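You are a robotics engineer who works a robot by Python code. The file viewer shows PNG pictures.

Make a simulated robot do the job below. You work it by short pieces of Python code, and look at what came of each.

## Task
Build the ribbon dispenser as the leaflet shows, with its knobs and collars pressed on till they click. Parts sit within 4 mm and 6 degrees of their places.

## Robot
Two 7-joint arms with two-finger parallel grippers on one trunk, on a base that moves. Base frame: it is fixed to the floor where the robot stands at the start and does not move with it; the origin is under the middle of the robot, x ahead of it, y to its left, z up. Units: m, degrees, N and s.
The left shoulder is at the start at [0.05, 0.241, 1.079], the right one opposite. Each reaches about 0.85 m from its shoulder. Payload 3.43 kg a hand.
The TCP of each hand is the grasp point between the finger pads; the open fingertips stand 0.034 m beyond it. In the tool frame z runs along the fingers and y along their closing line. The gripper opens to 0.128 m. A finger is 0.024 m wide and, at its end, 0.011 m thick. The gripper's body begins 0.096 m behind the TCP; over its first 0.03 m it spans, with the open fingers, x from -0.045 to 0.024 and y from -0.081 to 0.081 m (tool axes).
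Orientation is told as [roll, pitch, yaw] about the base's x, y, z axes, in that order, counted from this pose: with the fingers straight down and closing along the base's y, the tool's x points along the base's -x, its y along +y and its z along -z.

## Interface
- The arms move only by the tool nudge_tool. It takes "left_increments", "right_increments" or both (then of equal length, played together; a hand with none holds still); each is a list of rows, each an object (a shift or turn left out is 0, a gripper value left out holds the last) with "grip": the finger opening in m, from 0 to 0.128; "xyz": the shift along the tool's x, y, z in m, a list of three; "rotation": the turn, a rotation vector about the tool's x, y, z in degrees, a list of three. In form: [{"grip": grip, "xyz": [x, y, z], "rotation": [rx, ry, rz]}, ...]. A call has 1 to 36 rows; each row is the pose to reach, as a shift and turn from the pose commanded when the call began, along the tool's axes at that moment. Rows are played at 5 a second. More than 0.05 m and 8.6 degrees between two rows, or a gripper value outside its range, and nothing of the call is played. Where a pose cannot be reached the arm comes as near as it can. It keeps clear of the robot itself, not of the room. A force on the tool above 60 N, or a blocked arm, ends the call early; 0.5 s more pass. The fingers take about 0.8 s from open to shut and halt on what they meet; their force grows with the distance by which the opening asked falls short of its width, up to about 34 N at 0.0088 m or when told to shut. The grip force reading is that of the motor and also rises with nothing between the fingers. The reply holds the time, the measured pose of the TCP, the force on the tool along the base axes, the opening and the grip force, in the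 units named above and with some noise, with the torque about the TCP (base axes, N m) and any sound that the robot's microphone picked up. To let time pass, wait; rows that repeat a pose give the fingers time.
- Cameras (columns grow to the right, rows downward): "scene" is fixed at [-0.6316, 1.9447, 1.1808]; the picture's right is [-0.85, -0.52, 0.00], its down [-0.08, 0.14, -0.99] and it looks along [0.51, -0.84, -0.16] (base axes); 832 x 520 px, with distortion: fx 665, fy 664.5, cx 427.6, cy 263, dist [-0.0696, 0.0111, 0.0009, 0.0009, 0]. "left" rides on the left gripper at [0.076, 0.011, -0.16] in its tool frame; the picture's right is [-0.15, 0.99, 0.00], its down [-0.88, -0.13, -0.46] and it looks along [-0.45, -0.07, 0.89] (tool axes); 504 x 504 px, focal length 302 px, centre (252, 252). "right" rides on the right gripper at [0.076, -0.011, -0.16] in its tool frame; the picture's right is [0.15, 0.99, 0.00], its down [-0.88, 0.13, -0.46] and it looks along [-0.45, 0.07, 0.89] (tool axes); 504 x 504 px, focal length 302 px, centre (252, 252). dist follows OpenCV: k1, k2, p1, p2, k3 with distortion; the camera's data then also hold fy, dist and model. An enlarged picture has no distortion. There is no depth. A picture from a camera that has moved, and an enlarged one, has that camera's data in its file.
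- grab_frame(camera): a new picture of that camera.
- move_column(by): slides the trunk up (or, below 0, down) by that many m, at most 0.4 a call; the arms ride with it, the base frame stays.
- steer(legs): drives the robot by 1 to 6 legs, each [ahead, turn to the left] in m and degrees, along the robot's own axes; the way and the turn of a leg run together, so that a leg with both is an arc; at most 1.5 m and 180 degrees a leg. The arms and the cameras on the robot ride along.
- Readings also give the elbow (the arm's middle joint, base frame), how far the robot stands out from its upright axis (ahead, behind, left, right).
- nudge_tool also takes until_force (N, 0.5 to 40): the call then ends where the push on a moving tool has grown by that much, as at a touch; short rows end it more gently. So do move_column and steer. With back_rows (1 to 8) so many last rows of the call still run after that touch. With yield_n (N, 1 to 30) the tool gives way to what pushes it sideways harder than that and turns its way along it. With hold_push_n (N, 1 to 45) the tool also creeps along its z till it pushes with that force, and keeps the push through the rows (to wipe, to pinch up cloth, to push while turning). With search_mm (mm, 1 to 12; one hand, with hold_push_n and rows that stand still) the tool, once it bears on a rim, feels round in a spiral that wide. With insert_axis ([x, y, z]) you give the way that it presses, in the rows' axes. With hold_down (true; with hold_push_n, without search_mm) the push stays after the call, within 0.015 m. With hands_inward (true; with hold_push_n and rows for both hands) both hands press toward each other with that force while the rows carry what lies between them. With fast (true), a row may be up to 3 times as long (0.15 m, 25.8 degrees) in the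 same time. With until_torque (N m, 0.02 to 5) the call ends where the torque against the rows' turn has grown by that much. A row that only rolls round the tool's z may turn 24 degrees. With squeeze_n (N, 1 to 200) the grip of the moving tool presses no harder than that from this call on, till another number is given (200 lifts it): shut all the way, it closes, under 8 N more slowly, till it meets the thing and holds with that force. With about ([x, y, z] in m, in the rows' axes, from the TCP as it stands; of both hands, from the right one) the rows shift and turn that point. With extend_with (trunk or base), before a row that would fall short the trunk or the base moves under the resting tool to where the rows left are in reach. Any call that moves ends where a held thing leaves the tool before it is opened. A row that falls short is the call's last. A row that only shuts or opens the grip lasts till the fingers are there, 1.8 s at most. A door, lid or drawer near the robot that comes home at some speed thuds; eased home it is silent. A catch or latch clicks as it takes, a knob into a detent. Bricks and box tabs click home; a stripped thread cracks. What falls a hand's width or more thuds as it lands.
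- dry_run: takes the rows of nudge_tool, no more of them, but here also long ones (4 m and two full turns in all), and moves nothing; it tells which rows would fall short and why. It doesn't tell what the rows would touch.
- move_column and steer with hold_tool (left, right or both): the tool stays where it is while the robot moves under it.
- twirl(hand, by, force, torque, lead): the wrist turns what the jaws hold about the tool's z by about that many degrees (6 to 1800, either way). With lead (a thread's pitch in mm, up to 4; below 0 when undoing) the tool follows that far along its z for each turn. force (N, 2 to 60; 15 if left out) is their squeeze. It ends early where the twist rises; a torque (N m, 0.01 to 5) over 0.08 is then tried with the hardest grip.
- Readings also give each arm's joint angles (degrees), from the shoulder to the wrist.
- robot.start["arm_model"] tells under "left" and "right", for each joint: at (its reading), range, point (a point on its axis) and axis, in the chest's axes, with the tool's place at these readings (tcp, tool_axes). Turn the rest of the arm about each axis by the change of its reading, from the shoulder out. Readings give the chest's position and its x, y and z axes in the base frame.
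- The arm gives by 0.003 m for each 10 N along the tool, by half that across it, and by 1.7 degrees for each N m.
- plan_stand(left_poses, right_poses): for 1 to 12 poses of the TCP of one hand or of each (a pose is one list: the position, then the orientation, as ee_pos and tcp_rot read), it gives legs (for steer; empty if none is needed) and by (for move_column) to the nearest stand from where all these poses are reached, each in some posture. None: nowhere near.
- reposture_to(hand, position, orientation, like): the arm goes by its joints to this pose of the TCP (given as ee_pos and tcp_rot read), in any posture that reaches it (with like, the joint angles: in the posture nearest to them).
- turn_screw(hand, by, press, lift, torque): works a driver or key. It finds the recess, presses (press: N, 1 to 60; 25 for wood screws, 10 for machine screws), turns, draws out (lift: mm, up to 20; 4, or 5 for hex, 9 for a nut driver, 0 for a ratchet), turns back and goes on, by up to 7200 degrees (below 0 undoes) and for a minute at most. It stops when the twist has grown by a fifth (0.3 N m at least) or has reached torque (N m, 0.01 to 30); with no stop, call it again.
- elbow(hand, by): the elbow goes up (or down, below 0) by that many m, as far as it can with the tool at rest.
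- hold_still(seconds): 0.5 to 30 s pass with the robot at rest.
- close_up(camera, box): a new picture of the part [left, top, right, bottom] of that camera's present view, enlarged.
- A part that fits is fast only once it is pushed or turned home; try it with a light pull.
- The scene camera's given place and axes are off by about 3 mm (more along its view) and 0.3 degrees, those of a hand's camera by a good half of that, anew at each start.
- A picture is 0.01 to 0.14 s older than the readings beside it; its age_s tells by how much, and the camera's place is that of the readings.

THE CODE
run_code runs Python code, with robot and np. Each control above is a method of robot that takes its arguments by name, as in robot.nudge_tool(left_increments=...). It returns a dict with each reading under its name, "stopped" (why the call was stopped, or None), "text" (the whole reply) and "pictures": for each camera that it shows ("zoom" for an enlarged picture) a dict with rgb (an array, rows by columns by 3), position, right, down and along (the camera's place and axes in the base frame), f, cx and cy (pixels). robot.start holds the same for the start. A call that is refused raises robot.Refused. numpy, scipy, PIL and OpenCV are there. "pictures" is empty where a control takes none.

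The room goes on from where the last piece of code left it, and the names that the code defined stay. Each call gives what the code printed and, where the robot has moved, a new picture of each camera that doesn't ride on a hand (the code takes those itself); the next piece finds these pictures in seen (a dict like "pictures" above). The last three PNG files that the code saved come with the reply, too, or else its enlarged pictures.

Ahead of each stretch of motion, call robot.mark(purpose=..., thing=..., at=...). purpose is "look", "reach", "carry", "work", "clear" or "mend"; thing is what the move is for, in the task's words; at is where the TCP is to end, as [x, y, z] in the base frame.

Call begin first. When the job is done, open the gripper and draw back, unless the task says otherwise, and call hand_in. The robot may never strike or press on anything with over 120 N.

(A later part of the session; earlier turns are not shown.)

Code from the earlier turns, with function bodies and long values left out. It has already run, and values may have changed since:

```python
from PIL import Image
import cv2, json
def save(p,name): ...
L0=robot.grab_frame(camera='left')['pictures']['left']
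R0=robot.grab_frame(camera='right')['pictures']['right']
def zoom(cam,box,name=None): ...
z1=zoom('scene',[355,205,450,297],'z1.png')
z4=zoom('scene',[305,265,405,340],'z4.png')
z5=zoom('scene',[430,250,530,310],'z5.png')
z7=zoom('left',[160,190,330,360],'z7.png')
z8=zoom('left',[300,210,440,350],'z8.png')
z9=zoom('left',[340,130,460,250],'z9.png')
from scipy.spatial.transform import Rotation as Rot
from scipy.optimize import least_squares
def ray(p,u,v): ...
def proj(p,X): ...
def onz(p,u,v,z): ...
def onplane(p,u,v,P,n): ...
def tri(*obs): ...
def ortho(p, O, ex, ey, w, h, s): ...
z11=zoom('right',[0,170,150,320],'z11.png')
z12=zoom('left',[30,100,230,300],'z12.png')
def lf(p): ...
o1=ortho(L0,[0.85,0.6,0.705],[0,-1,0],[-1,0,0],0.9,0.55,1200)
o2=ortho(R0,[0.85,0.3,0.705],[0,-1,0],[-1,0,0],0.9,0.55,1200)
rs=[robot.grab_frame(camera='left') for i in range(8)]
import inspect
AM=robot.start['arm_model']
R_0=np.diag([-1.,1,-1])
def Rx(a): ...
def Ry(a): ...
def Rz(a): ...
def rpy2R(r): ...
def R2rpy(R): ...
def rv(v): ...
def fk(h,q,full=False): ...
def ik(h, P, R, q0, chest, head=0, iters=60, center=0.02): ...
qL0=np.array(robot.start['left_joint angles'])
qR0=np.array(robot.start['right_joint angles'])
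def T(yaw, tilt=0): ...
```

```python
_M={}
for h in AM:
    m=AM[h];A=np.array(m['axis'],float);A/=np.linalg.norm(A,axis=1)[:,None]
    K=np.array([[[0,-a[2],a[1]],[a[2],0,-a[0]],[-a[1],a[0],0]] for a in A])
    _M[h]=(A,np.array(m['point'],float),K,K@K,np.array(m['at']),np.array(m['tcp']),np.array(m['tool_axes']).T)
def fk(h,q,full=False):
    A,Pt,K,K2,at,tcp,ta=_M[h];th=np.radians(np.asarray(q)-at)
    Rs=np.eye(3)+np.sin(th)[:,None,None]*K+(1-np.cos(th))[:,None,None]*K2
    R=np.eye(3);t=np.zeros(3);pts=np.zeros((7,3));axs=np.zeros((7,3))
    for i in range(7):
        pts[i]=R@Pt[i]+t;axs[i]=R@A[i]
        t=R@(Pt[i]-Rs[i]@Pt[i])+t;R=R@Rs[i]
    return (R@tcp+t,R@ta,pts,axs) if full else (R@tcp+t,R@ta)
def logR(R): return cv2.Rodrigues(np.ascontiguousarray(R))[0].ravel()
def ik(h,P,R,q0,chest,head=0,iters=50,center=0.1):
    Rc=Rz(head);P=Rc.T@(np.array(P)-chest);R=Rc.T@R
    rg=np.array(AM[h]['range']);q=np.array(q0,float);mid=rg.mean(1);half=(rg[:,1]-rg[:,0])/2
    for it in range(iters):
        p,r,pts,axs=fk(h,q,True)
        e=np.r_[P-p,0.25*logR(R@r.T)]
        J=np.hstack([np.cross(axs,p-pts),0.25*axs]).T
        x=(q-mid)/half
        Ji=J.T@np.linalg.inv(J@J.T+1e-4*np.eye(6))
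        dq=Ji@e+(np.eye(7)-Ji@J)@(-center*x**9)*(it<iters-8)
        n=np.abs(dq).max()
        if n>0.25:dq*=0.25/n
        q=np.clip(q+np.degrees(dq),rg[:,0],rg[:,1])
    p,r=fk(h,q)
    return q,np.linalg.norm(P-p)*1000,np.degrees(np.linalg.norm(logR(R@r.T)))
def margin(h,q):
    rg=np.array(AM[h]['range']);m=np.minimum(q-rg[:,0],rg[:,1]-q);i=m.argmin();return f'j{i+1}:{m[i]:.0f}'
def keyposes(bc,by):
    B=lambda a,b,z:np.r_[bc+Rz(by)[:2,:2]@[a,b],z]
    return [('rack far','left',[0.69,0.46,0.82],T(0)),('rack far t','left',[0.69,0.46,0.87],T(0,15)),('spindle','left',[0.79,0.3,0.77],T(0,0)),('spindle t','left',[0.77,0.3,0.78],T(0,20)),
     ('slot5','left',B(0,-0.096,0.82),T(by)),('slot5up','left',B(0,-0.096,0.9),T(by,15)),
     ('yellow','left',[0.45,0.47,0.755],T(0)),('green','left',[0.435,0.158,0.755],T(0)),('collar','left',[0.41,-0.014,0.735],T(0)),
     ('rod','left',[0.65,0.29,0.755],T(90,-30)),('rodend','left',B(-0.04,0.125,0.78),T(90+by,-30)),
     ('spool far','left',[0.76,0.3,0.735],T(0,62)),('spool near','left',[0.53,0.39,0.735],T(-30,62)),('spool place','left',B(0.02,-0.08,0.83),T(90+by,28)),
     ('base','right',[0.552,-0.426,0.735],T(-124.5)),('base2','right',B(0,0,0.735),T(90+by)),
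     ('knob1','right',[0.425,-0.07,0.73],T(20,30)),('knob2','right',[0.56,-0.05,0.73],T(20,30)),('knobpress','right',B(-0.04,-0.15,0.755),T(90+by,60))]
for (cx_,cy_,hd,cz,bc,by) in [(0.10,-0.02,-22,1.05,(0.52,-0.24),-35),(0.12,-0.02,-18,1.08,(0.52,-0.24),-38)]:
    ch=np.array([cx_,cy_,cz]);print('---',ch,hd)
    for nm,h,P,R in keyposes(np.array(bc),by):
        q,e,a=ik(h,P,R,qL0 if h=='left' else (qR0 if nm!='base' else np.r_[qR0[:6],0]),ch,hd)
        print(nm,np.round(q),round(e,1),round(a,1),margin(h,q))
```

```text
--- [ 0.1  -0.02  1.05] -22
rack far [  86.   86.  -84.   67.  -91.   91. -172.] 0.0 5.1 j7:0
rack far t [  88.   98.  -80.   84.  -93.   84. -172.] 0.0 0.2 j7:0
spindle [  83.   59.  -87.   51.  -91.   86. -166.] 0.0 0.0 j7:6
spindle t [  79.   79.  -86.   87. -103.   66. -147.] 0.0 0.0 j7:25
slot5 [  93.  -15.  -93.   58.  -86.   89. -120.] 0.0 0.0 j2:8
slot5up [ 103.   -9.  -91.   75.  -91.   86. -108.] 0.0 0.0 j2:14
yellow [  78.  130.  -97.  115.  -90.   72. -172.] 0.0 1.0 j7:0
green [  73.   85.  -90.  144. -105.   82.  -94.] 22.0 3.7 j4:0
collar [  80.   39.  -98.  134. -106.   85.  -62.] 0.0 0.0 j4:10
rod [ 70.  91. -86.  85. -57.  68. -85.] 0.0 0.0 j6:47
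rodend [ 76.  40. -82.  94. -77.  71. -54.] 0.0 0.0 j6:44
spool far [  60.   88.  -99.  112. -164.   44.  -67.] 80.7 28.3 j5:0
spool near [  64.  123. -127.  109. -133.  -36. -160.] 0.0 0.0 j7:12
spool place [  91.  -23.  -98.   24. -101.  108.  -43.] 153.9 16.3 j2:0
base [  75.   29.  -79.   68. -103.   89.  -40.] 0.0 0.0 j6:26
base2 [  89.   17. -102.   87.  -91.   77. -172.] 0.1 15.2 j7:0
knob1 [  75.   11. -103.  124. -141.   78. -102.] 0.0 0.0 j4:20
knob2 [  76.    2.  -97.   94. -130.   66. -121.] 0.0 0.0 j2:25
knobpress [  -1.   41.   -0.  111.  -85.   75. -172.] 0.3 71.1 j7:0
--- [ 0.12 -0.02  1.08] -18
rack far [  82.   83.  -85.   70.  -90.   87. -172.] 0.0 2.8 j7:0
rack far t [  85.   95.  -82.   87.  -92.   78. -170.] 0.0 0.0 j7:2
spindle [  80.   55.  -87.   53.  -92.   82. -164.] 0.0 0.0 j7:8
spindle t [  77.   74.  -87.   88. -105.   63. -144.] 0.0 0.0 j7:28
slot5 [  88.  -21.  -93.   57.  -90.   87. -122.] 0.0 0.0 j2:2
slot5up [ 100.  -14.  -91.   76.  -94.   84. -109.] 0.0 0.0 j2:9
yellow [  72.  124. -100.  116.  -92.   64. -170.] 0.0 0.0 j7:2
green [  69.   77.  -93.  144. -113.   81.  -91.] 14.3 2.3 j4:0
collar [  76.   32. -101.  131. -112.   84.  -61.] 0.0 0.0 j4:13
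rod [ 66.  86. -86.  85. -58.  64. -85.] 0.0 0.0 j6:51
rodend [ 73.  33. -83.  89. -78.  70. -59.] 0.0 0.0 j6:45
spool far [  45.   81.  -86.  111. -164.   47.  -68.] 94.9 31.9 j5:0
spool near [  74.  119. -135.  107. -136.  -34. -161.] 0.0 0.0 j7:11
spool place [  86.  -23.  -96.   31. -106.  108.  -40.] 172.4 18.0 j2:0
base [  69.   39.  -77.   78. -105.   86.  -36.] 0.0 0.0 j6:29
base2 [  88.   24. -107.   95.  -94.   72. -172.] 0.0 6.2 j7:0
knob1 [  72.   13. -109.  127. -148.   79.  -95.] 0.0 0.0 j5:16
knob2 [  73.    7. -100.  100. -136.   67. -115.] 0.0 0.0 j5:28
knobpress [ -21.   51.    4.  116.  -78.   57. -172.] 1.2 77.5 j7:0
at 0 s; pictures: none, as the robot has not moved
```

```python
from scipy.ndimage import gaussian_filter1d
from scipy.spatial.transform import Slerp
last=dict(robot.start); cmd={}; LOG=[]
def meas(h,r=None):
    r=r or last
    return np.array(r[h+'_ee_pos'],float),rpy2R(r[h+'_tcp_rot'])
def sync(h=None,r=None):
    for k in ([h] if h else ['left','right']): cmd[k]=meas(k,r)
def show(r,hs=('left','right')):
    print('t',r.get('time'),'stopped:',r['stopped'])
    for h in hs:
        P,R=meas(h,r);Pc,Rc=cmd[h]
        print(' ',h,'P',P,'rot',r[h+'_tcp_rot'],'dP(mm)',np.round((P-Pc)*1000,1),'dR',np.round(np.degrees(logR(R@Rc.T)),2),'F',r[h+'_force'],'Tq',r[h+'_wrist_torque'],'gap',r[h+'_finger_gap'],'gf',r[h+'_grasp_force'],'q',np.round(r[h+'_joint angles']).astype(int))
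    std=('time','left_','right_','trunk travel','robot x','stands out','chest')
    ex=[l for l in r['text'].split('\n') if not l.startswith(std)]
    print('  chest',r['chest position'],r['robot x, y, heading'],ex)
def upd(r):
    global last
    if 'left_ee_pos' in r: last=r
    LOG.append({k:v for k,v in r.items() if k!='pictures'})
    return r
def dense(start,wps,v,w,blend):
    Ps=[start[0]];Rs=[start[1]];G=[np.nan];S=[0.]
    for wp in wps:
        P=np.array(wp[0],float);R=wp[1] if wp[1] is not None else Rs[-1]
        vv=wp[3] if len(wp)>3 and wp[3] else v
        c=max(np.linalg.norm(P-Ps[-1])/vv,np.degrees(np.linalg.norm(logR(R@Rs[-1].T)))/w,0.05)
        Ps.append(P);Rs.append(R);S.append(S[-1]+c);G.append(wp[2] if len(wp)>2 and wp[2] is not None else np.nan)
    S=np.array(S);s=np.linspace(0,S[-1],max(int(S[-1]*20),20));ds=s[1]-s[0]
    P=np.stack([np.interp(s,S,np.array(Ps)[:,i]) for i in range(3)],1)
    Q=Slerp(S,Rot.from_matrix(np.array(Rs)))(np.clip(s,0,S[-1])).as_quat()
    for i in range(1,len(Q)):
        if Q[i]@Q[i-1]<0:Q[i]*=-1
    if blend>0 and len(wps)>1:
        X=np.hstack([P,Q]);n=len(X)-1
        Xp=np.vstack([2*X[0]-X[:0:-1],X,2*X[-1]-X[-2::-1]])
        X=gaussian_filter1d(Xp,blend/ds,axis=0,mode='nearest')[n:2*n+1];X[0]=np.r_[P[0],Q[0]];X[-1]=np.r_[P[-1],Q[-1]]
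        P,Q=X[:,:3],X[:,3:]
    return s,P,Q,S,np.array(G)
def ease(n,ramp):
    t=np.arange(n)+0.5;u=np.minimum(1,np.minimum(t,n-t)/ramp);return np.cumsum(u)/u.sum(),u.sum()
def plan(paths,v=0.04,w=8.0,blend=0.7,ramp=2.0,nmin=1):
    D={h:dense(cmd[h],wps,v,w,blend) for h,wps in paths.items()}
    n=nmin
    while ease(n,ramp)[1]<max(d[0][-1] for d in D.values()): n+=1
    f=ease(n,ramp)[0];out={}
    for h,(s,P,Q,S,G) in D.items():
        si=f*s[-1];rows=[]
        G=G.copy();G[0]=grip_cmd[h]
        for i in range(1,len(G)):
            if np.isnan(G[i]):G[i]=G[i-1]
        for x in si:
            p=np.array([np.interp(x,s,P[:,i]) for i in range(3)]);q=np.array([np.interp(x,s,Q[:,i]) for i in range(4)])
            g=G[min(np.searchsorted(S,x-1e-9),len(G)-1)]
            rows.append((p,Rot.from_quat(q).as_matrix(),float(g)))
        out[h]=rows
    return out
grip_cmd={'left':0.128,'right':0.128}
def torows(h,poses,base=None):
    P0,R0_=base or cmd[h];rows=[];g0=grip_cmd[h]
    for p,R,g in poses:
        row={'xyz':[float(x) for x in R0_.T@(p-P0)],'rotation':[float(x) for x in np.degrees(Rot.from_matrix(R0_.T@R).as_rotvec())]}
        if g is not None and abs(g-g0)>1e-9: row['grip']=float(g);g0=g
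        rows.append(row)
    return rows
def play(pl,quiet=False,**kw):
    n=len(next(iter(pl.values())));k=int(np.ceil(n/36));cuts=np.linspace(0,n,k+1).round().astype(int)
    for a,b in zip(cuts[:-1],cuts[1:]):
        r=upd(robot.nudge_tool(**{h+'_increments':torows(h,pl[h][a:b]) for h in pl},**kw))
        for h in pl:
            cmd[h]=pl[h][b-1][:2]
            if pl[h][b-1][2] is not None: grip_cmd[h]=pl[h][b-1][2]
        if r['stopped'] or 'hold_push_n' in kw or 'yield_n' in kw:
            for h in pl: sync(h)
            if r['stopped']: break
    if not quiet: show(r,list(pl))
    return r
def dry(pl):
    n=len(next(iter(pl.values())));idx=np.unique(np.linspace(0,n-1,min(n,36)).round().astype(int))
    r=robot.dry_run(**{h+'_increments':torows(h,[pl[h][i] for i in idx]) for h in pl});print(n,'rows;',r['text']);return r
def chest(): return np.array(last['chest position']),last['robot x, y, heading'][2]
def simq(pl,step=4):
    ch,hd=chest()
    for h in pl:
        q=np.array(last[h+'_joint angles'])
        for i,(p,R,g) in enumerate(pl[h]):
            q,e,a=ik(h,p,R,q,ch,hd,iters=14)
            if i%step==0 or i==len(pl[h])-1 or e>2 or a>1: print(h,i,p,np.round(q),round(e,1),round(a,1),margin(h,q))
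def frame(cam,name=None):
    p=robot.grab_frame(camera=cam)['pictures'][cam]
    if name: save(p,name)
    return p
sync()
robot.mark(purpose='reach',thing='base (stand where the base and the parts are in reach)',at=[0.39,-0.266,0.957])
r=upd(robot.steer(legs=[[0.11,-20]]));sync();print(r['text'])
L1=frame('left','l1.png');R1=frame('right','r1.png')
```

```text
time: 1.6
left_ee_pos: [0.6146, 0.0174, 1.0091]
left_tcp_rot: [-0.1, -0.1, -19.8]
left_force: [-0.9, -0.8, -0.9]
left_wrist_torque: [0.0, 0.0, 0.0]
left_finger_gap: 0.1281
left_grasp_force: 0.0
left_joint angles: [101.4, 40.4, -75.5, 93.4, -79.3, 111.1, -123.8]
left_elbow: [0.5308, 0.283, 1.1325]
right_ee_pos: [0.3881, -0.264, 0.9585]
right_tcp_rot: [0.0, 0.1, -19.9]
right_force: [0.4, 0.2, -0.1]
right_wrist_torque: [-0.03, -0.02, 0.0]
right_finger_gap: 0.1279
right_grasp_force: 0.1
right_joint angles: [84.4, 34.9, -60.0, 120.9, -79.7, 115.2, -93.0]
right_elbow: [0.2662, -0.507, 1.0648]
trunk travel left (down, up): [-0.25, 0.151]
robot x, y, heading: [0.1088, -0.0179, -19.5]
stands out: [0.511, 0.28, 0.496, 0.474]
chest position: [0.1091, -0.0163, 1.08]
chest axes: [[0.9406, -0.3395, 0.0003], [0.3395, 0.9406, -0.0004], [-0.0001, 0.0005, 1.0]]
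at 2 s; pictures: scene, l1.png, r1.png
```

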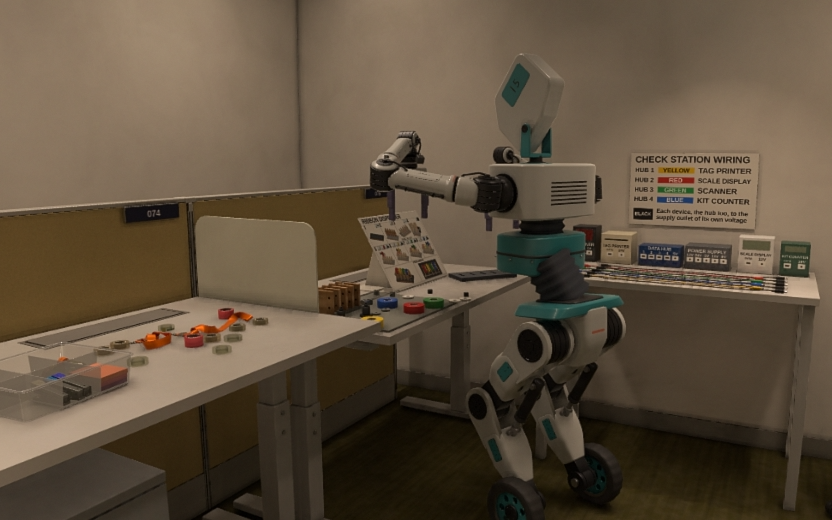

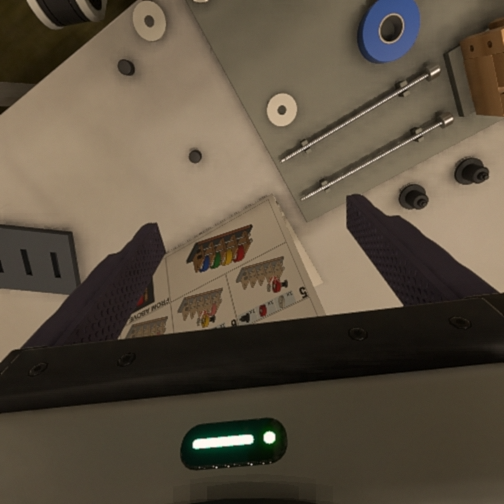

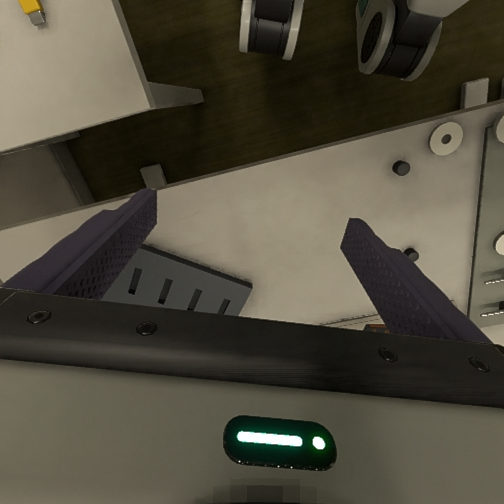

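```python
a1=zoom('left',[385,130,504,249],'a1.png')
a2=zoom('left',[404,10,504,130],'a2.png')
a3=zoom('scene',[335,200,455,300],'a3.png')
```

```text
at 2 s; pictures: a1.png, a2.png, a3.png
```

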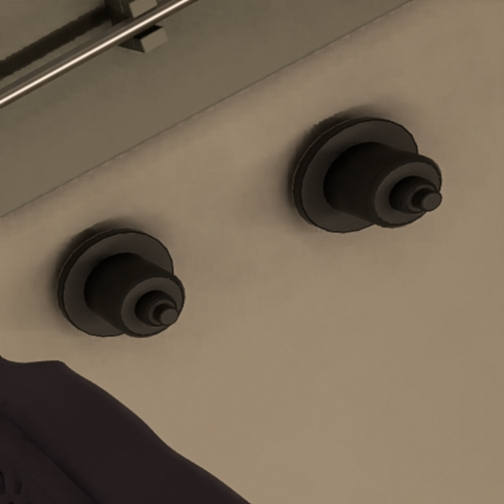

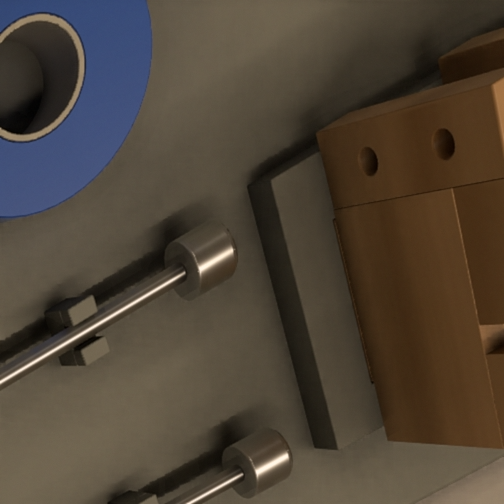

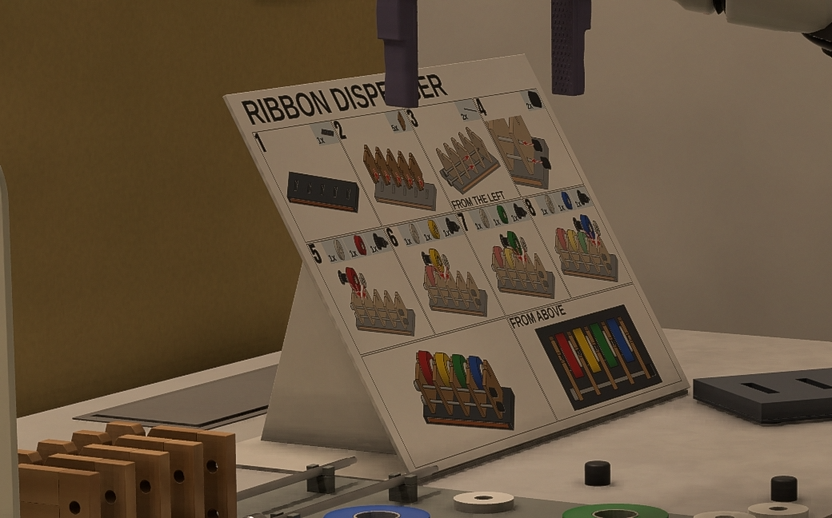

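```python
a4=zoom('right',[100,200,260,360],'a4.png')
a5=zoom('left',[0,200,110,310],'a5.png')
a6=zoom('left',[170,200,300,330]); Image.fromarray(a6['rgb'][::-1,::-1]).resize((1008,1008),Image.BICUBIC).save('a6.png')
```

```text
at 2 s; pictures: a4.png, a5.png, a6.png
```

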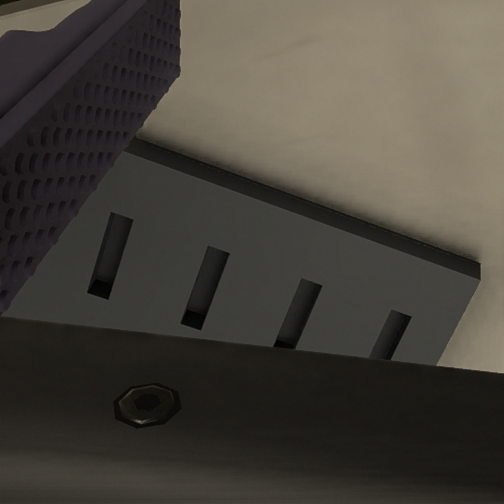

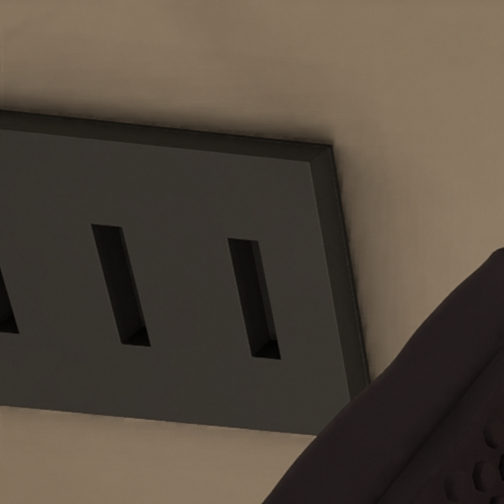

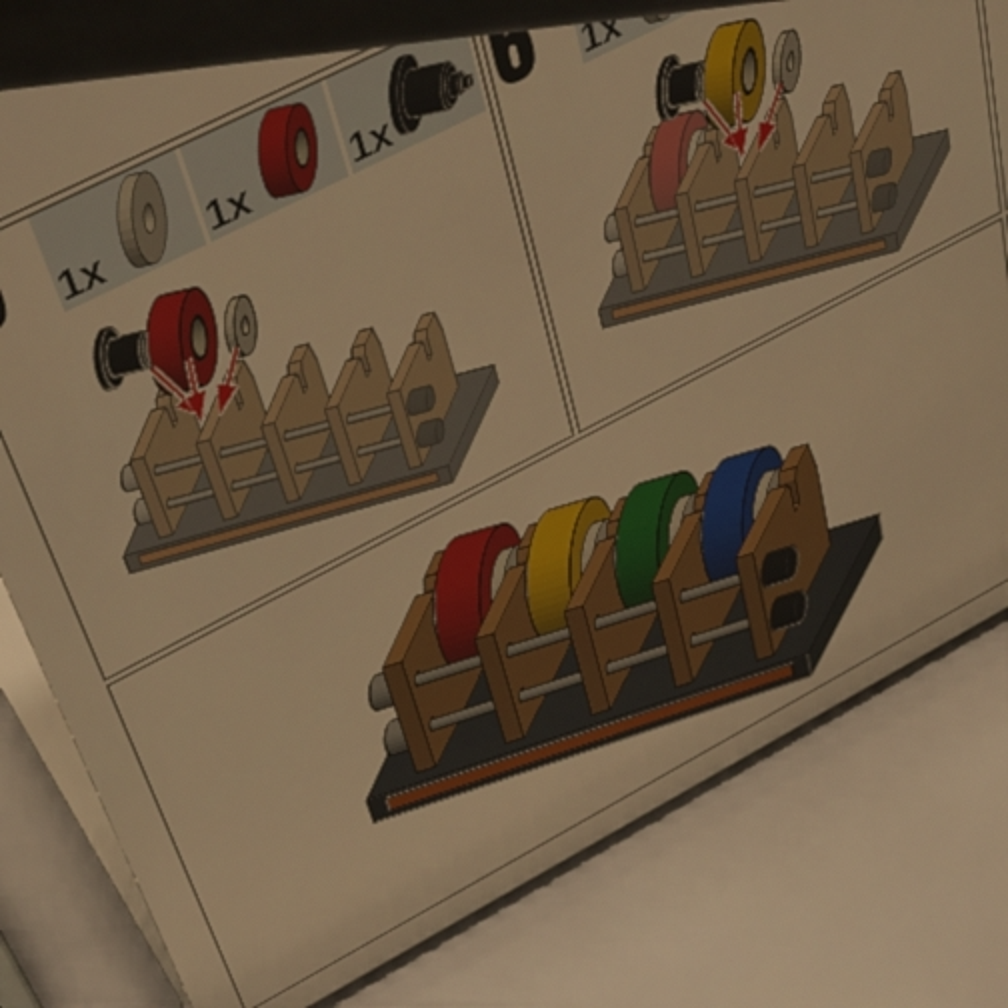

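```python
print('corner near-left top',tri((a4,480,280),(a5,310,161),(z5,263,241)))
print('corner near-left top',tri((a4,480,280),(a5,310,161)))
print('slot1 corners',tri((a4,411,317),(a5,258,240)),tri((a4,392,311),(a5,228,238)))
print('slot2 corners',tri((a4,322,285),(a5,121,227)),tri((a4,303,279),(a5,91,224)),tri((a4,274,345),(a5,121,344)))
zt=0.714
for nm,p,pts in [('a5',a5,[(310,161),(0,129),(0,406),(315,435),(348,402),(228,238),(258,240),(280,359),(251,357),(91,224),(121,227),(150,346),(121,344)]),('a4',a4,[(480,280),(122,150),(112,212),(133,219),(108,299),(87,293),(209,246),(229,253),(201,330),(180,324)])]:
    for u,v in pts: print(nm,(u,v),onz(p,u,v,zt))
print('rod tips',tri((z7,53,255),(L1,281,161)),tri((z7,85,345),(L1,301,197)))
print('rod heads',tri((z7,430,192),(a2,203,262)),tri((z7,442,288),(a2,258,462)))
print('blue',tri((z7,354,92),(a2,25,77)))
print('knob1',tri((z12,88,171),(L1,125,67.5)),'white3',tri((z12,401,353),(L1,282,110)))
print('plate holes',tri((z8,110,161),(a2,368,161),(z4,421,237)),tri((z8,126,194),(a2,443,143),(z4,419,172)))
print('plate bottom front',tri((z8,98,118),(a2,318,132)))
print('spindle tops',tri((z9,215,256),(z4,491,260)),tri((z9,446,312),(z4,319,288)))
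```

```text
corner near-left top (array([ 0.5818, -0.3031,  0.7146]), [2.0, 2.7, 2.1])
corner near-left top (array([ 0.58  , -0.3012,  0.7203]), [0.3, 0.3])
slot1 corners (array([ 0.5946, -0.3402,  0.7209]), [0.0, 0.0]) (array([ 0.5887, -0.3487,  0.7213]), [0.1, 0.1])
slot2 corners (array([ 0.567 , -0.3799,  0.7206]), [0.4, 0.4]) (array([ 0.561 , -0.3879,  0.7213]), [0.3, 0.3]) (array([ 0.6013, -0.4168,  0.7195]), [2.5, 2.5])
a5 (310, 161) [ 0.5806 -0.3065  0.714 ]
a5 (0, 129) [ 0.5192 -0.3945  0.714 ]
a5 (0, 406) [ 0.6016 -0.4897  0.714 ]
a5 (315, 435) [ 0.6706 -0.3903  0.714 ]
a5 (348, 402) [ 0.665  -0.3676  0.714 ]
a5 (228, 238) [ 0.5895 -0.3554  0.714 ]
a5 (258, 240) [ 0.5953 -0.3463  0.714 ]
a5 (280, 359) [ 0.6376 -0.3767  0.714 ]
a5 (251, 357) [ 0.6316 -0.3859  0.714 ]
a5 (91, 224) [ 0.5614 -0.3955  0.714 ]
a5 (121, 227) [ 0.5675 -0.3867  0.714 ]
a5 (150, 346) [ 0.6095 -0.4165  0.714 ]
a5 (121, 344) [ 0.6036 -0.4256  0.714 ]
a4 (480, 280) [ 0.5839 -0.3019  0.714 ]
a4 (122, 150) [ 0.4774 -0.4538  0.714 ]
a4 (112, 212) [ 0.5086 -0.4711  0.714 ]
a4 (133, 219) [ 0.5144 -0.4624  0.714 ]
a4 (108, 299) [ 0.5571 -0.4923  0.714 ]
a4 (87, 293) [ 0.5514 -0.5015  0.714 ]
a4 (209, 246) [ 0.5368 -0.4308  0.714 ]
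a4 (229, 253) [ 0.5427 -0.4223  0.714 ]
a4 (201, 330) [ 0.5855 -0.4518  0.714 ]
a4 (180, 324) [ 0.5796 -0.4613  0.714 ]
rod tips (array([0.636 , 0.0537, 0.733 ]), [0.0, 0.0]) (array([0.6955, 0.0579, 0.7387]), [1.1, 1.1])
rod heads (array([0.6303, 0.2691, 0.726 ]), [0.7, 0.7]) (array([0.694 , 0.2713, 0.7273]), [1.1, 1.1])
blue (array([0.5611, 0.2327, 0.734 ]), [1.5, 1.5])
knob1 (array([ 0.4396, -0.0718,  0.7128]), [0.9, 0.9]) white3 (array([0.5796, 0.0842, 0.7185]), [0.4, 0.4])
plate holes (array([0.6286, 0.3104, 0.7358]), [3.0, 3.3, 1.5]) (array([0.6286, 0.3105, 0.7661]), [3.0, 3.5, 1.8])
plate bottom front (array([0.6136, 0.306 , 0.7259]), [0.9, 0.9])
spindle tops (array([0.5317, 0.3918, 0.7518]), [1.9, 1.9]) (array([0.563 , 0.4706, 0.7514]), [2.1, 2.1])
at 2 s; pictures: none, as the robot has not moved
```

```python
a7=zoom('scene',[180,195,400,345],'a7.png')
Image.fromarray(L0['rgb'][20:340,380:]).resize((124*3,320*3),Image.BICUBIC).save('a8.png')
```

```text
at 2 s; pictures: a7.png, a8.png
```

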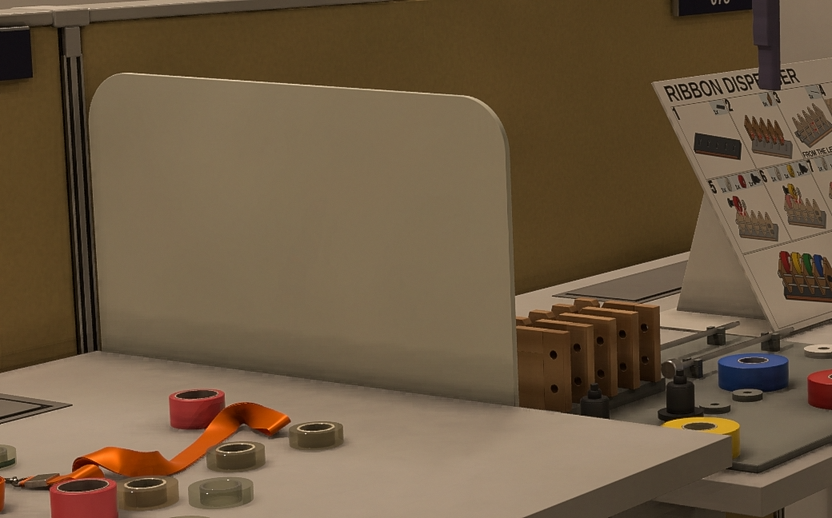

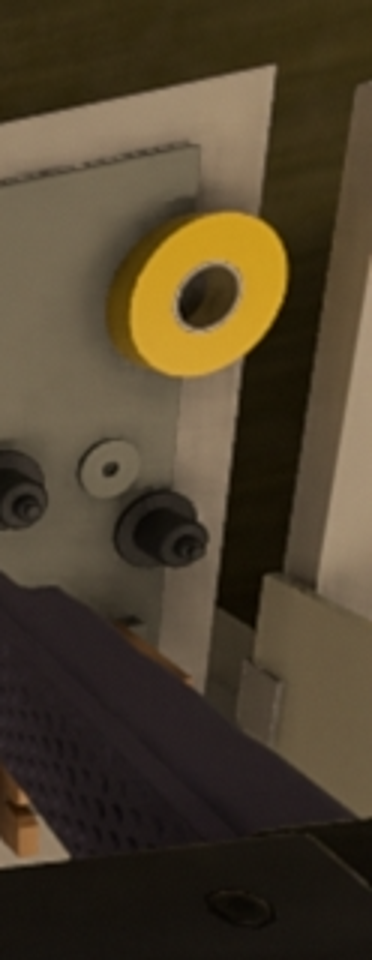

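```python
X,e=tri((a7,516,406),(L0,380+318/3,20+592/3));print('divider foot',X,e)
n=Rz(-1.8)@np.array([0,1,0.])
print('top',onplane(a7,470,95,X,n),onplane(a7,125,73,X,n),onplane(a7,510,160,X,n),'desk corner',onz(a7,732,436,X[2]))
print('own desk corner',onz(L0,472,42,0.702))
print('leaflet top',onplane(z1,164,75,[0.687,0.015,0.7],n))
bc0=np.array([0.558,-0.438])
pl=plan({'right':[([bc0[0],bc0[1],0.82],T(-124.7))],'left':[([0.645,0.33,0.90],T(0,15),0.03)]})
dry(pl);simq(pl)
```

```text
divider foot [0.5946 0.5358 0.7435] [3.5, 3.5]
top [0.6325 0.5346 0.9985] [1.0654 0.521  0.9957] [0.5903 0.5359 0.9476] desk corner [0.3752 0.531  0.7435]
own desk corner [0.3682 0.5045 0.702 ]
leaflet top [0.8458 0.01   0.9574]
16 rows; every row is in reach
right 0 [ 0.3911 -0.2671  0.956 ] [ 91.  39. -68. 121. -77. 109. -93.] 0.0 0.0 j6:6
right 4 [ 0.4366 -0.3137  0.9189] [ 99.  44. -86. 112. -80.  97. -81.] 0.0 0.0 j6:18
right 8 [ 0.4852 -0.3634  0.8794] [ 99.  43. -95. 100. -84.  90. -64.] 0.0 0.0 j6:25
right 12 [ 0.5337 -0.4131  0.8398] [ 95.  39. -99.  83. -85.  85. -47.] 0.0 0.0 j6:30
right 15 [ 0.558 -0.438  0.82 ] [  93.   36. -100.   73.  -85.   83.  -39.] 0.0 0.0 j6:32
left 0 [0.6151 0.023  1.0072] [ 105.   41.  -81.   94.  -77.  107. -124.] 0.0 0.0 j6:8
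left 4 [0.6233 0.1067 0.9779] [ 112.   58.  -94.  105.  -78.   99. -126.] 0.0 0.0 j6:16
left 8 [0.632  0.196  0.9468] [ 114.   74.  -99.  112.  -85.   96. -131.] 0.0 0.0 j6:19
left 12 [0.6407 0.2853 0.9156] [ 112.   89. -100.  113.  -93.   91. -140.] 0.0 0.0 j6:24
left 15 [0.645 0.33  0.9  ] [ 109.   95.  -99.  112.  -97.   88. -144.] 0.0 0.0 j6:27
at 2 s; pictures: scene
```

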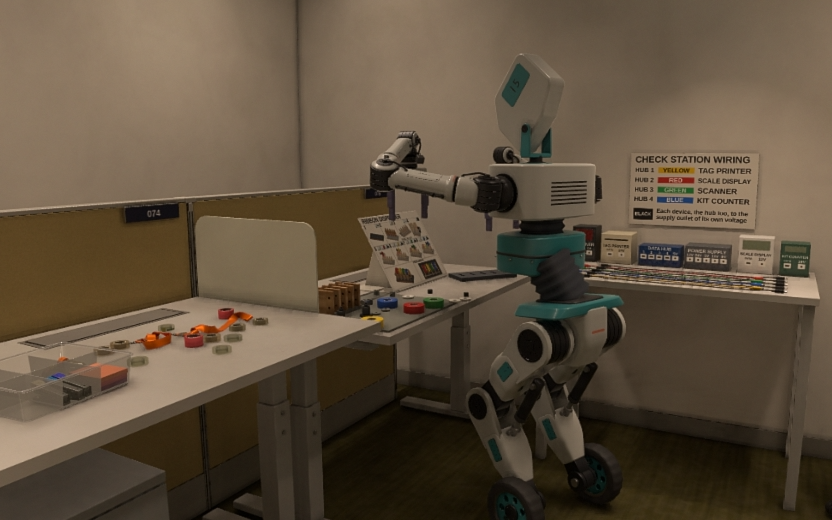

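```python
robot.mark(purpose='reach',thing='base (right hand), first plate (left hand)',at=[0.558,-0.438,0.82])
r=play(pl)
L2=frame('left','l2.png');R2=frame('right','r2.png')
a9=zoom('scene',[300,150,440,320],'a9.png')
```

```text
t 5.1 stopped: None
  right P [ 0.5584 -0.4385  0.8193] rot [-0.1, 0.1, -124.6] dP(mm) [ 0.4 -0.5 -0.7] dR [0.14 0.03 0.1 ] F [-0.8, 0.0, -0.7] Tq [0.02, -0.02, -0.01] gap 0.1279 gf 0.0 q [ 84  36 -84  72 -95  91 -39]
  left P [0.6452 0.3312 0.8997] rot [-0.1, -14.8, -0.3] dP(mm) [ 0.2  1.2 -0.3] dR [-0.1   0.2  -0.33] F [0.8, -0.3, -0.3] Tq [-0.01, -0.02, 0.0] gap 0.0303 gf 0.1 q [  95   96  -85  111  -96   87 -145]
  chest [0.109, -0.0193, 1.079] [0.1091, -0.018, -19.6] ["left joints allow a turn about the tool's z of: [20.0, -310.0]", "right joints allow a turn about the tool's z of: [210.0, -130.0]"]
at 5 s; pictures: scene, l2.png, r2.png, a9.png
```

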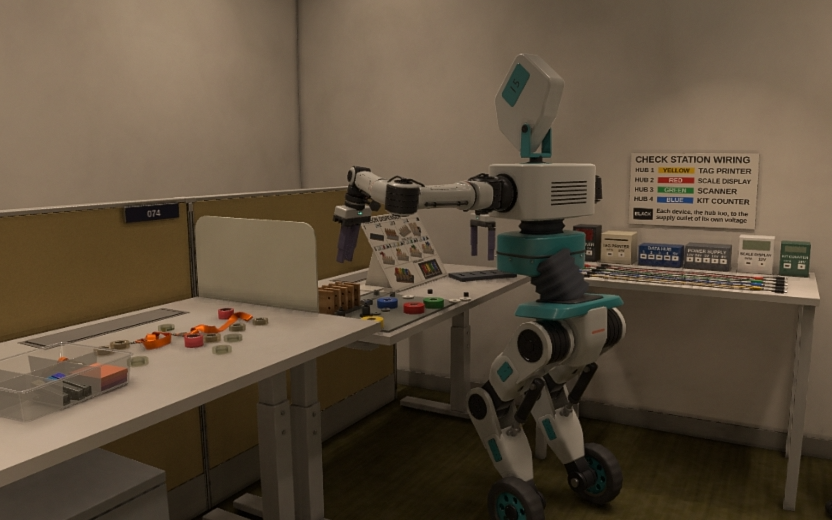

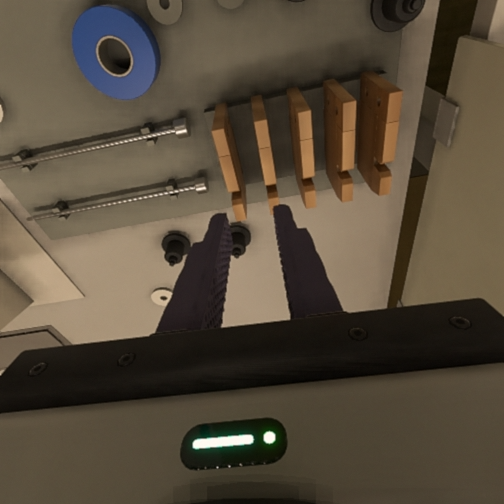

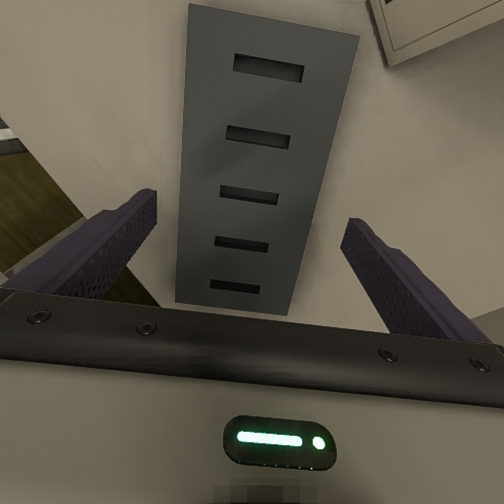

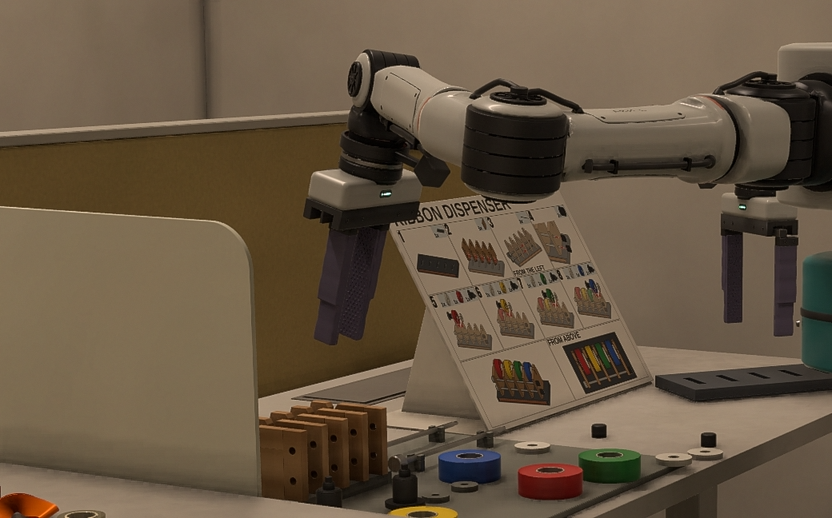

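```python
def camR(p): return np.array([p['right'],p['down'],p['along']]).T
for h,ps,rs in [('left',[L0,L1,L2],[robot.start,LOG[0],LOG[1]]),('right',[R0,R1,R2],[robot.start,LOG[0],LOG[1]])]:
    for p,r in zip(ps,rs):
        P,R=meas(h,r);print(h,R.T@(p['position']-P),np.degrees(logR(R.T@camR(p))))
print('cmd');
for h,p in [('left',L2),('right',R2)]:
    P,R=cmd[h];print(h,R.T@(p['position']-P),np.degrees(logR(R.T@camR(p))))
from scipy.ndimage import map_coordinates, gaussian_filter
def gray(p):
    if 'g' not in p: p['g']=np.stack([gaussian_filter(p['rgb'][...,c].astype(float),0.8) for c in range(3)])
    return p['g']
def seg(A,B,n=12,m=0.12):
    t=np.linspace(m,1-m,n)[:,None];A=np.array(A,float);B=np.array(B,float);d=(B-A)/np.linalg.norm(B-A)
    return A+(B-A)*t,np.tile(d,(n,1))
def circ(C,r,n=36,a0=0,a1=360,R=np.eye(3)):
    a=np.radians(np.linspace(a0,a1,n,endpoint=False))
    return np.array(C)+r*np.c_[np.cos(a),np.sin(a),0*a]@R.T,np.c_[-np.sin(a),np.cos(a),0*a]@R.T
def cat(l): return np.vstack([x[0] for x in l]),np.vstack([x[1] for x in l])
def findedges(p,X,Tn,k,thr=1.5):
    uv=proj(p,X);t=proj(p,X+1e-4*Tn)-uv;t/=np.linalg.norm(t,axis=1)[:,None];nn=np.c_[-t[:,1],t[:,0]]
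    s=np.arange(-k-1,k+1.01,0.25);g=gray(p);prof=0
    for o in (-1.5,0,1.5):
        c=uv[:,None]+s[None,:,None]*nn[:,None]+o*t[:,None]
        prof=prof+np.stack([map_coordinates(g[i],[c[...,1],c[...,0]],order=1,mode='nearest') for i in range(3)])/3
    d=np.linalg.norm(prof[:,:,8:]-prof[:,:,:-8],axis=0)/2/1.73;ss=s[4:-4]
    j=(d*np.exp(-0.5*(ss/(1.2*k))**2)).argmax(1);mx=d[np.arange(len(j)),j];off=np.zeros(len(j))
    for i in range(len(j)):
        a,b=max(0,j[i]-4),j[i]+5;wt=np.maximum(d[i,a:b]-0.6*mx[i],0)+1e-9;off[i]=(wt*ss[a:b]).sum()/wt.sum()
    H,W=g.shape[1:];ok=(mx>thr)&(uv[:,0]>2)&(uv[:,0]<W-3)&(uv[:,1]>2)&(uv[:,1]<H-3)&(np.abs(off)<k-0.1)
    return uv+off[:,None]*nn,nn,ok
def efit(pics,model,x0,ks=(8,4,2.5),thr=1.5,name=None,scale=1e-3,prior=None):
    x=np.array(x0,float)
    for k in ks:
        E=[findedges(p,*model(x,i),k,thr) for i,p in enumerate(pics)]
        def res(x):
            r=np.concatenate([((proj(p,model(x,i)[0])-E[i][0])*E[i][1]).sum(1)[E[i][2]] for i,p in enumerate(pics)])
            return r if prior is None else np.r_[r,prior(x)]
        o=least_squares(res,x,loss='soft_l1' if k==ks[0] else 'cauchy',f_scale=0.7,x_scale=scale);x=o.x
    print('fit',x,'n',len(o.fun),'med|res|px',round(float(np.median(np.abs(o.fun))),2))
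    if name: overlay(pics,[model(x,i)[0] for i in range(len(pics))],name)
    return x
def overlay(pics,Xs,name,up=2):
    ims=[]
    for p,X in zip(pics,Xs):
        im=cv2.resize(np.clip(255*(p['rgb']/255.)**0.7,0,255).astype(np.uint8),None,fx=up,fy=up,interpolation=cv2.INTER_CUBIC)
        for u,v in proj(p,X):
            if abs(u)<3000 and abs(v)<3000: cv2.circle(im,(int(round((u+0.5)*up-0.5)),int(round((v+0.5)*up-0.5))),1,(0,255,255),-1)
        ims.append(im)
    H=max(i.shape[0] for i in ims);Image.fromarray(np.hstack([np.pad(i,((0,H-i.shape[0]),(0,0),(0,0))) for i in ims])).save(name)
def rect(C,R,a,b,n=(8,8)):
    c=[np.array(C)+R@[sx*a/2,sy*b/2,0] for sx,sy in [(-1,-1),(1,-1),(1,1),(-1,1)]]
    return cat([seg(c[i],c[(i+1)%4],n[i%2]) for i in range(4)])
Rb=zoom('right',[110,0,430,320])
def mbase(x,i):
    cx,cy,yaw,W,Ln,pit,sl,sw,off=x;R=Rz(yaw*1000);C=np.array([cx,cy,ZB])
    return cat([rect(C,R,W,Ln,(15,25))]+[rect(C+R@[off,k*pit,0],R,sl,sw,(8,3)) for k in range(-2,3)])
ZB=0.7205
print([onz(R2,u,v,ZB) for u,v in [(189,4),(359,37),(288,315),(175,302)]])
xb=efit([Rb],mbase,[0.557,-0.437,0.1453,0.12,0.255,0.0485,0.05,0.0105,0],name='fit.png')
```

```text
left [ 0.075   0.0106 -0.1593] [-20.1047 -23.1288  96.3592]
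left [ 0.0757  0.0134 -0.1582] [-19.8972 -23.1399  96.4737]
left [ 0.0752  0.0089 -0.1598] [-20.1295 -23.1082  96.439 ]
right [ 0.0766 -0.0091 -0.1606] [-22.3414 -19.207   79.9603]
right [ 0.0744 -0.0104 -0.1602] [-22.4902 -19.3032  79.9106]
right [ 0.0779 -0.0109 -0.1603] [-22.3328 -19.3356  79.9483]
cmd
left [ 0.0745  0.011  -0.1597] [-19.7845 -23.1751  96.6994]
right [ 0.0774 -0.0102 -0.1598] [-22.192  -19.299   79.8443]
[array([ 0.5799, -0.2983,  0.7205]), array([ 0.6781, -0.3672,  0.7205]), array([ 0.536 , -0.5727,  0.7205]), array([ 0.4357, -0.5044,  0.7205])]
fit [ 0.557  -0.4353  0.145   0.1212  0.2524  0.0485  0.0517  0.0112 -0.0001] n 190 med|res|px 0.09
at 5 s; pictures: fit.png
```

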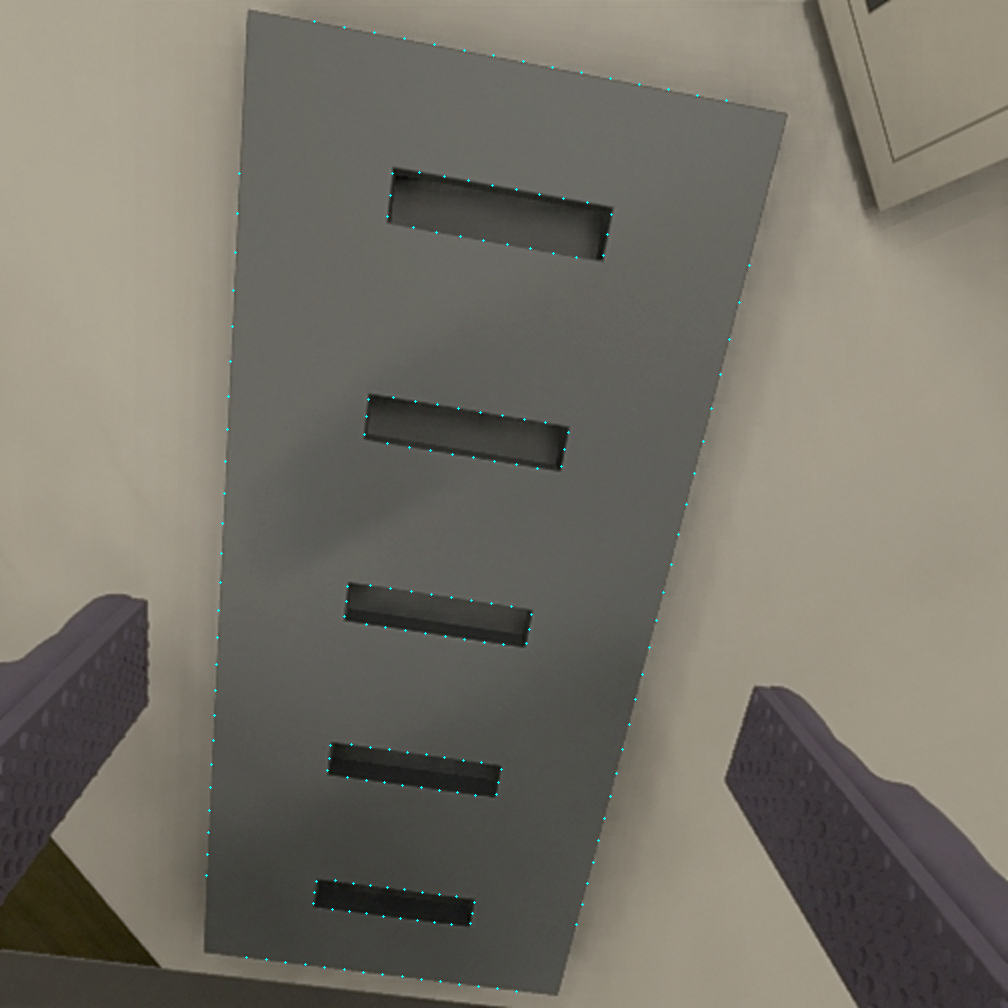

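```python
SS=[]
for i in range(8):
    r=upd(robot.hold_still(seconds=0.5));pl_=frame('left');pr_=frame('right');SS.append((r,pl_,pr_))
    print(r['left_ee_pos'],r['left_tcp_rot'],pl_['position'],pl_['along'],'|',r['right_ee_pos'],r['right_tcp_rot'],pr_['position'],r['chest position'])
for h,k in (('left',1),('right',2)):
    Pm=np.mean([s[0][h+'_ee_pos'] for s in SS],0);print(h,Pm-cmd[h][0],np.std([s[0][h+'_ee_pos'] for s in SS],0),np.mean([s[0][h+'_tcp_rot'] for s in SS],0),np.std([s[0][h+'_tcp_rot'] for s in SS],0))
    print([np.round(cv2.phaseCorrelate(SS[0][k]['rgb'][:280,:,1].astype(np.float32),s[k]['rgb'][:280,:,1].astype(np.float32))[0],2) for s in SS])
```

```text
[0.6455, 0.3312, 0.9001] [-0.1, -14.9, -0.3] [0.5318 0.341  1.0353] [ 0.6631 -0.0696 -0.7452] | [0.5584, -0.4384, 0.8197] [0.0, 0.1, -124.5] [ 0.5924 -0.3686  0.9794] [0.109, -0.0192, 1.079]
[0.6454, 0.3313, 0.9] [-0.1, -14.9, -0.3] [0.5318 0.3411 1.0352] [ 0.663  -0.0695 -0.7453] | [0.5584, -0.4384, 0.8198] [0.0, 0.1, -124.5] [ 0.5924 -0.3686  0.9795] [0.109, -0.0192, 1.079]
[0.6454, 0.3314, 0.9] [-0.1, -14.9, -0.3] [0.5317 0.3411 1.0352] [ 0.663  -0.0694 -0.7453] | [0.5584, -0.4384, 0.8198] [0.0, 0.1, -124.5] [ 0.5924 -0.3687  0.9795] [0.109, -0.0192, 1.079]
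[0.6454, 0.3314, 0.9] [-0.1, -14.9, -0.3] [0.5318 0.3411 1.0352] [ 0.663  -0.0694 -0.7453] | [0.5584, -0.4384, 0.8197] [0.0, 0.1, -124.5] [ 0.5924 -0.3686  0.9794] [0.109, -0.0192, 1.079]
[0.6454, 0.3313, 0.9] [-0.1, -14.9, -0.3] [0.5318 0.3411 1.0352] [ 0.663  -0.0695 -0.7453] | [0.5584, -0.4383, 0.8197] [0.0, 0.1, -124.5] [ 0.5924 -0.3686  0.9794] [0.109, -0.0192, 1.079]
[0.6454, 0.3313, 0.9] [-0.1, -14.9, -0.3] [0.5318 0.3411 1.0352] [ 0.663  -0.0695 -0.7453] | [0.5584, -0.4384, 0.8197] [0.0, 0.1, -124.5] [ 0.5924 -0.3686  0.9795] [0.109, -0.0192, 1.079]
[0.6454, 0.3313, 0.9] [-0.1, -14.9, -0.3] [0.5318 0.3411 1.0352] [ 0.663  -0.0695 -0.7453] | [0.5584, -0.4384, 0.8197] [0.0, 0.1, -124.5] [ 0.5924 -0.3686  0.9795] [0.109, -0.0192, 1.079]
[0.6454, 0.3313, 0.9] [-0.1, -14.9, -0.3] [0.5318 0.3411 1.0352] [ 0.663  -0.0695 -0.7453] | [0.5584, -0.4384, 0.8197] [0.0, 0.1, -124.5] [ 0.5924 -0.3686  0.9795] [0.109, -0.0192, 1.079]
left [0.0004 0.0013 0.    ] [0.     0.0001 0.    ] [ -0.1 -14.9  -0.3] [0. 0. 0.]
[array([0., 0.]), array([-0.01,  0.12]), array([-0.04,  0.15]), array([-0.04,  0.15]), array([-0.01,  0.13]), array([-0.01,  0.13]), array([-0.01,  0.14]), array([-0.01,  0.13])]
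right [ 0.0004 -0.0004 -0.0003] [0. 0. 0.] [   0.     0.1 -124.5] [0. 0. 0.]
[array([0., 0.]), array([ 0.03, -0.03]), array([ 0.04, -0.03]), array([0.04, 0.02]), array([0.04, 0.03]), array([0.05, 0.02]), array([0.05, 0.01]), array([0.04, 0.02])]
at 9 s; pictures: scene
```

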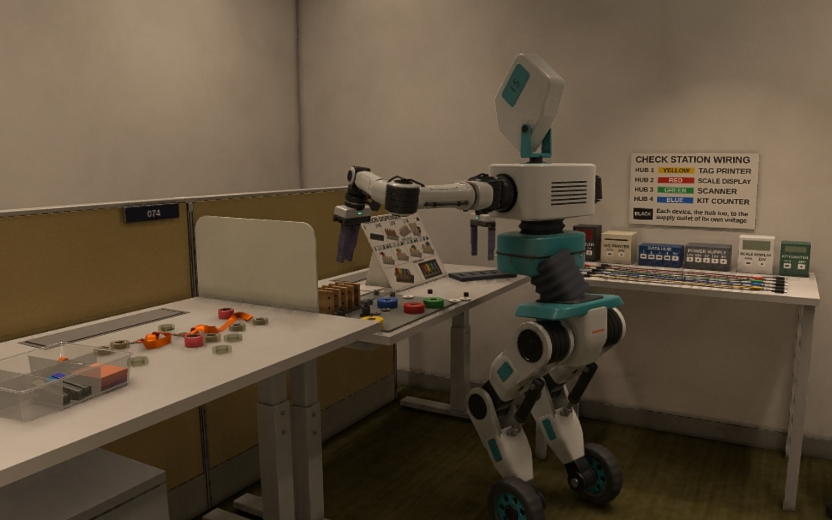

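```python
def mount_nom(h):
    ps={'left':[(L0,robot.start),(L1,LOG[0]),(L2,LOG[1])],'right':[(R0,robot.start),(R1,LOG[0]),(R2,LOG[1])]}[h]
    return Rot.from_matrix([meas(h,r)[1].T@camR(p) for p,r in ps]).mean().as_matrix()
print(mount_nom('left').T,mount_nom('right').T)
f1=zoom('right',[110,170,194,254]);f2=zoom('right',[315,195,399,279]);f3=zoom('left',[205,185,305,285])
def bright(p,g=0.55,up=2): return cv2.resize(np.clip(255*(p['rgb']/255.)**g,0,255).astype(np.uint8),None,fx=up,fy=up,interpolation=cv2.INTER_CUBIC)
Image.fromarray(np.hstack([bright(f1,up=1),bright(f2,up=1),bright(f3,up=1)])).save('f.png')
pz=zoom('left',[195,55,415,275]);Image.fromarray(bright(pz,0.7)).save('pz.png')
ps=zoom('scene',[312,275,372,320],'ps.png')
```

```text
[[-0.1468  0.9892 -0.0011]
 [-0.881  -0.1312 -0.4545]
 [-0.4497 -0.0657  0.8908]] [[ 0.1465  0.9892 -0.0004]
 [-0.8802  0.1302 -0.4563]
 [-0.4514  0.0672  0.8898]]
at 9 s; pictures: f.png, pz.png, ps.png
```

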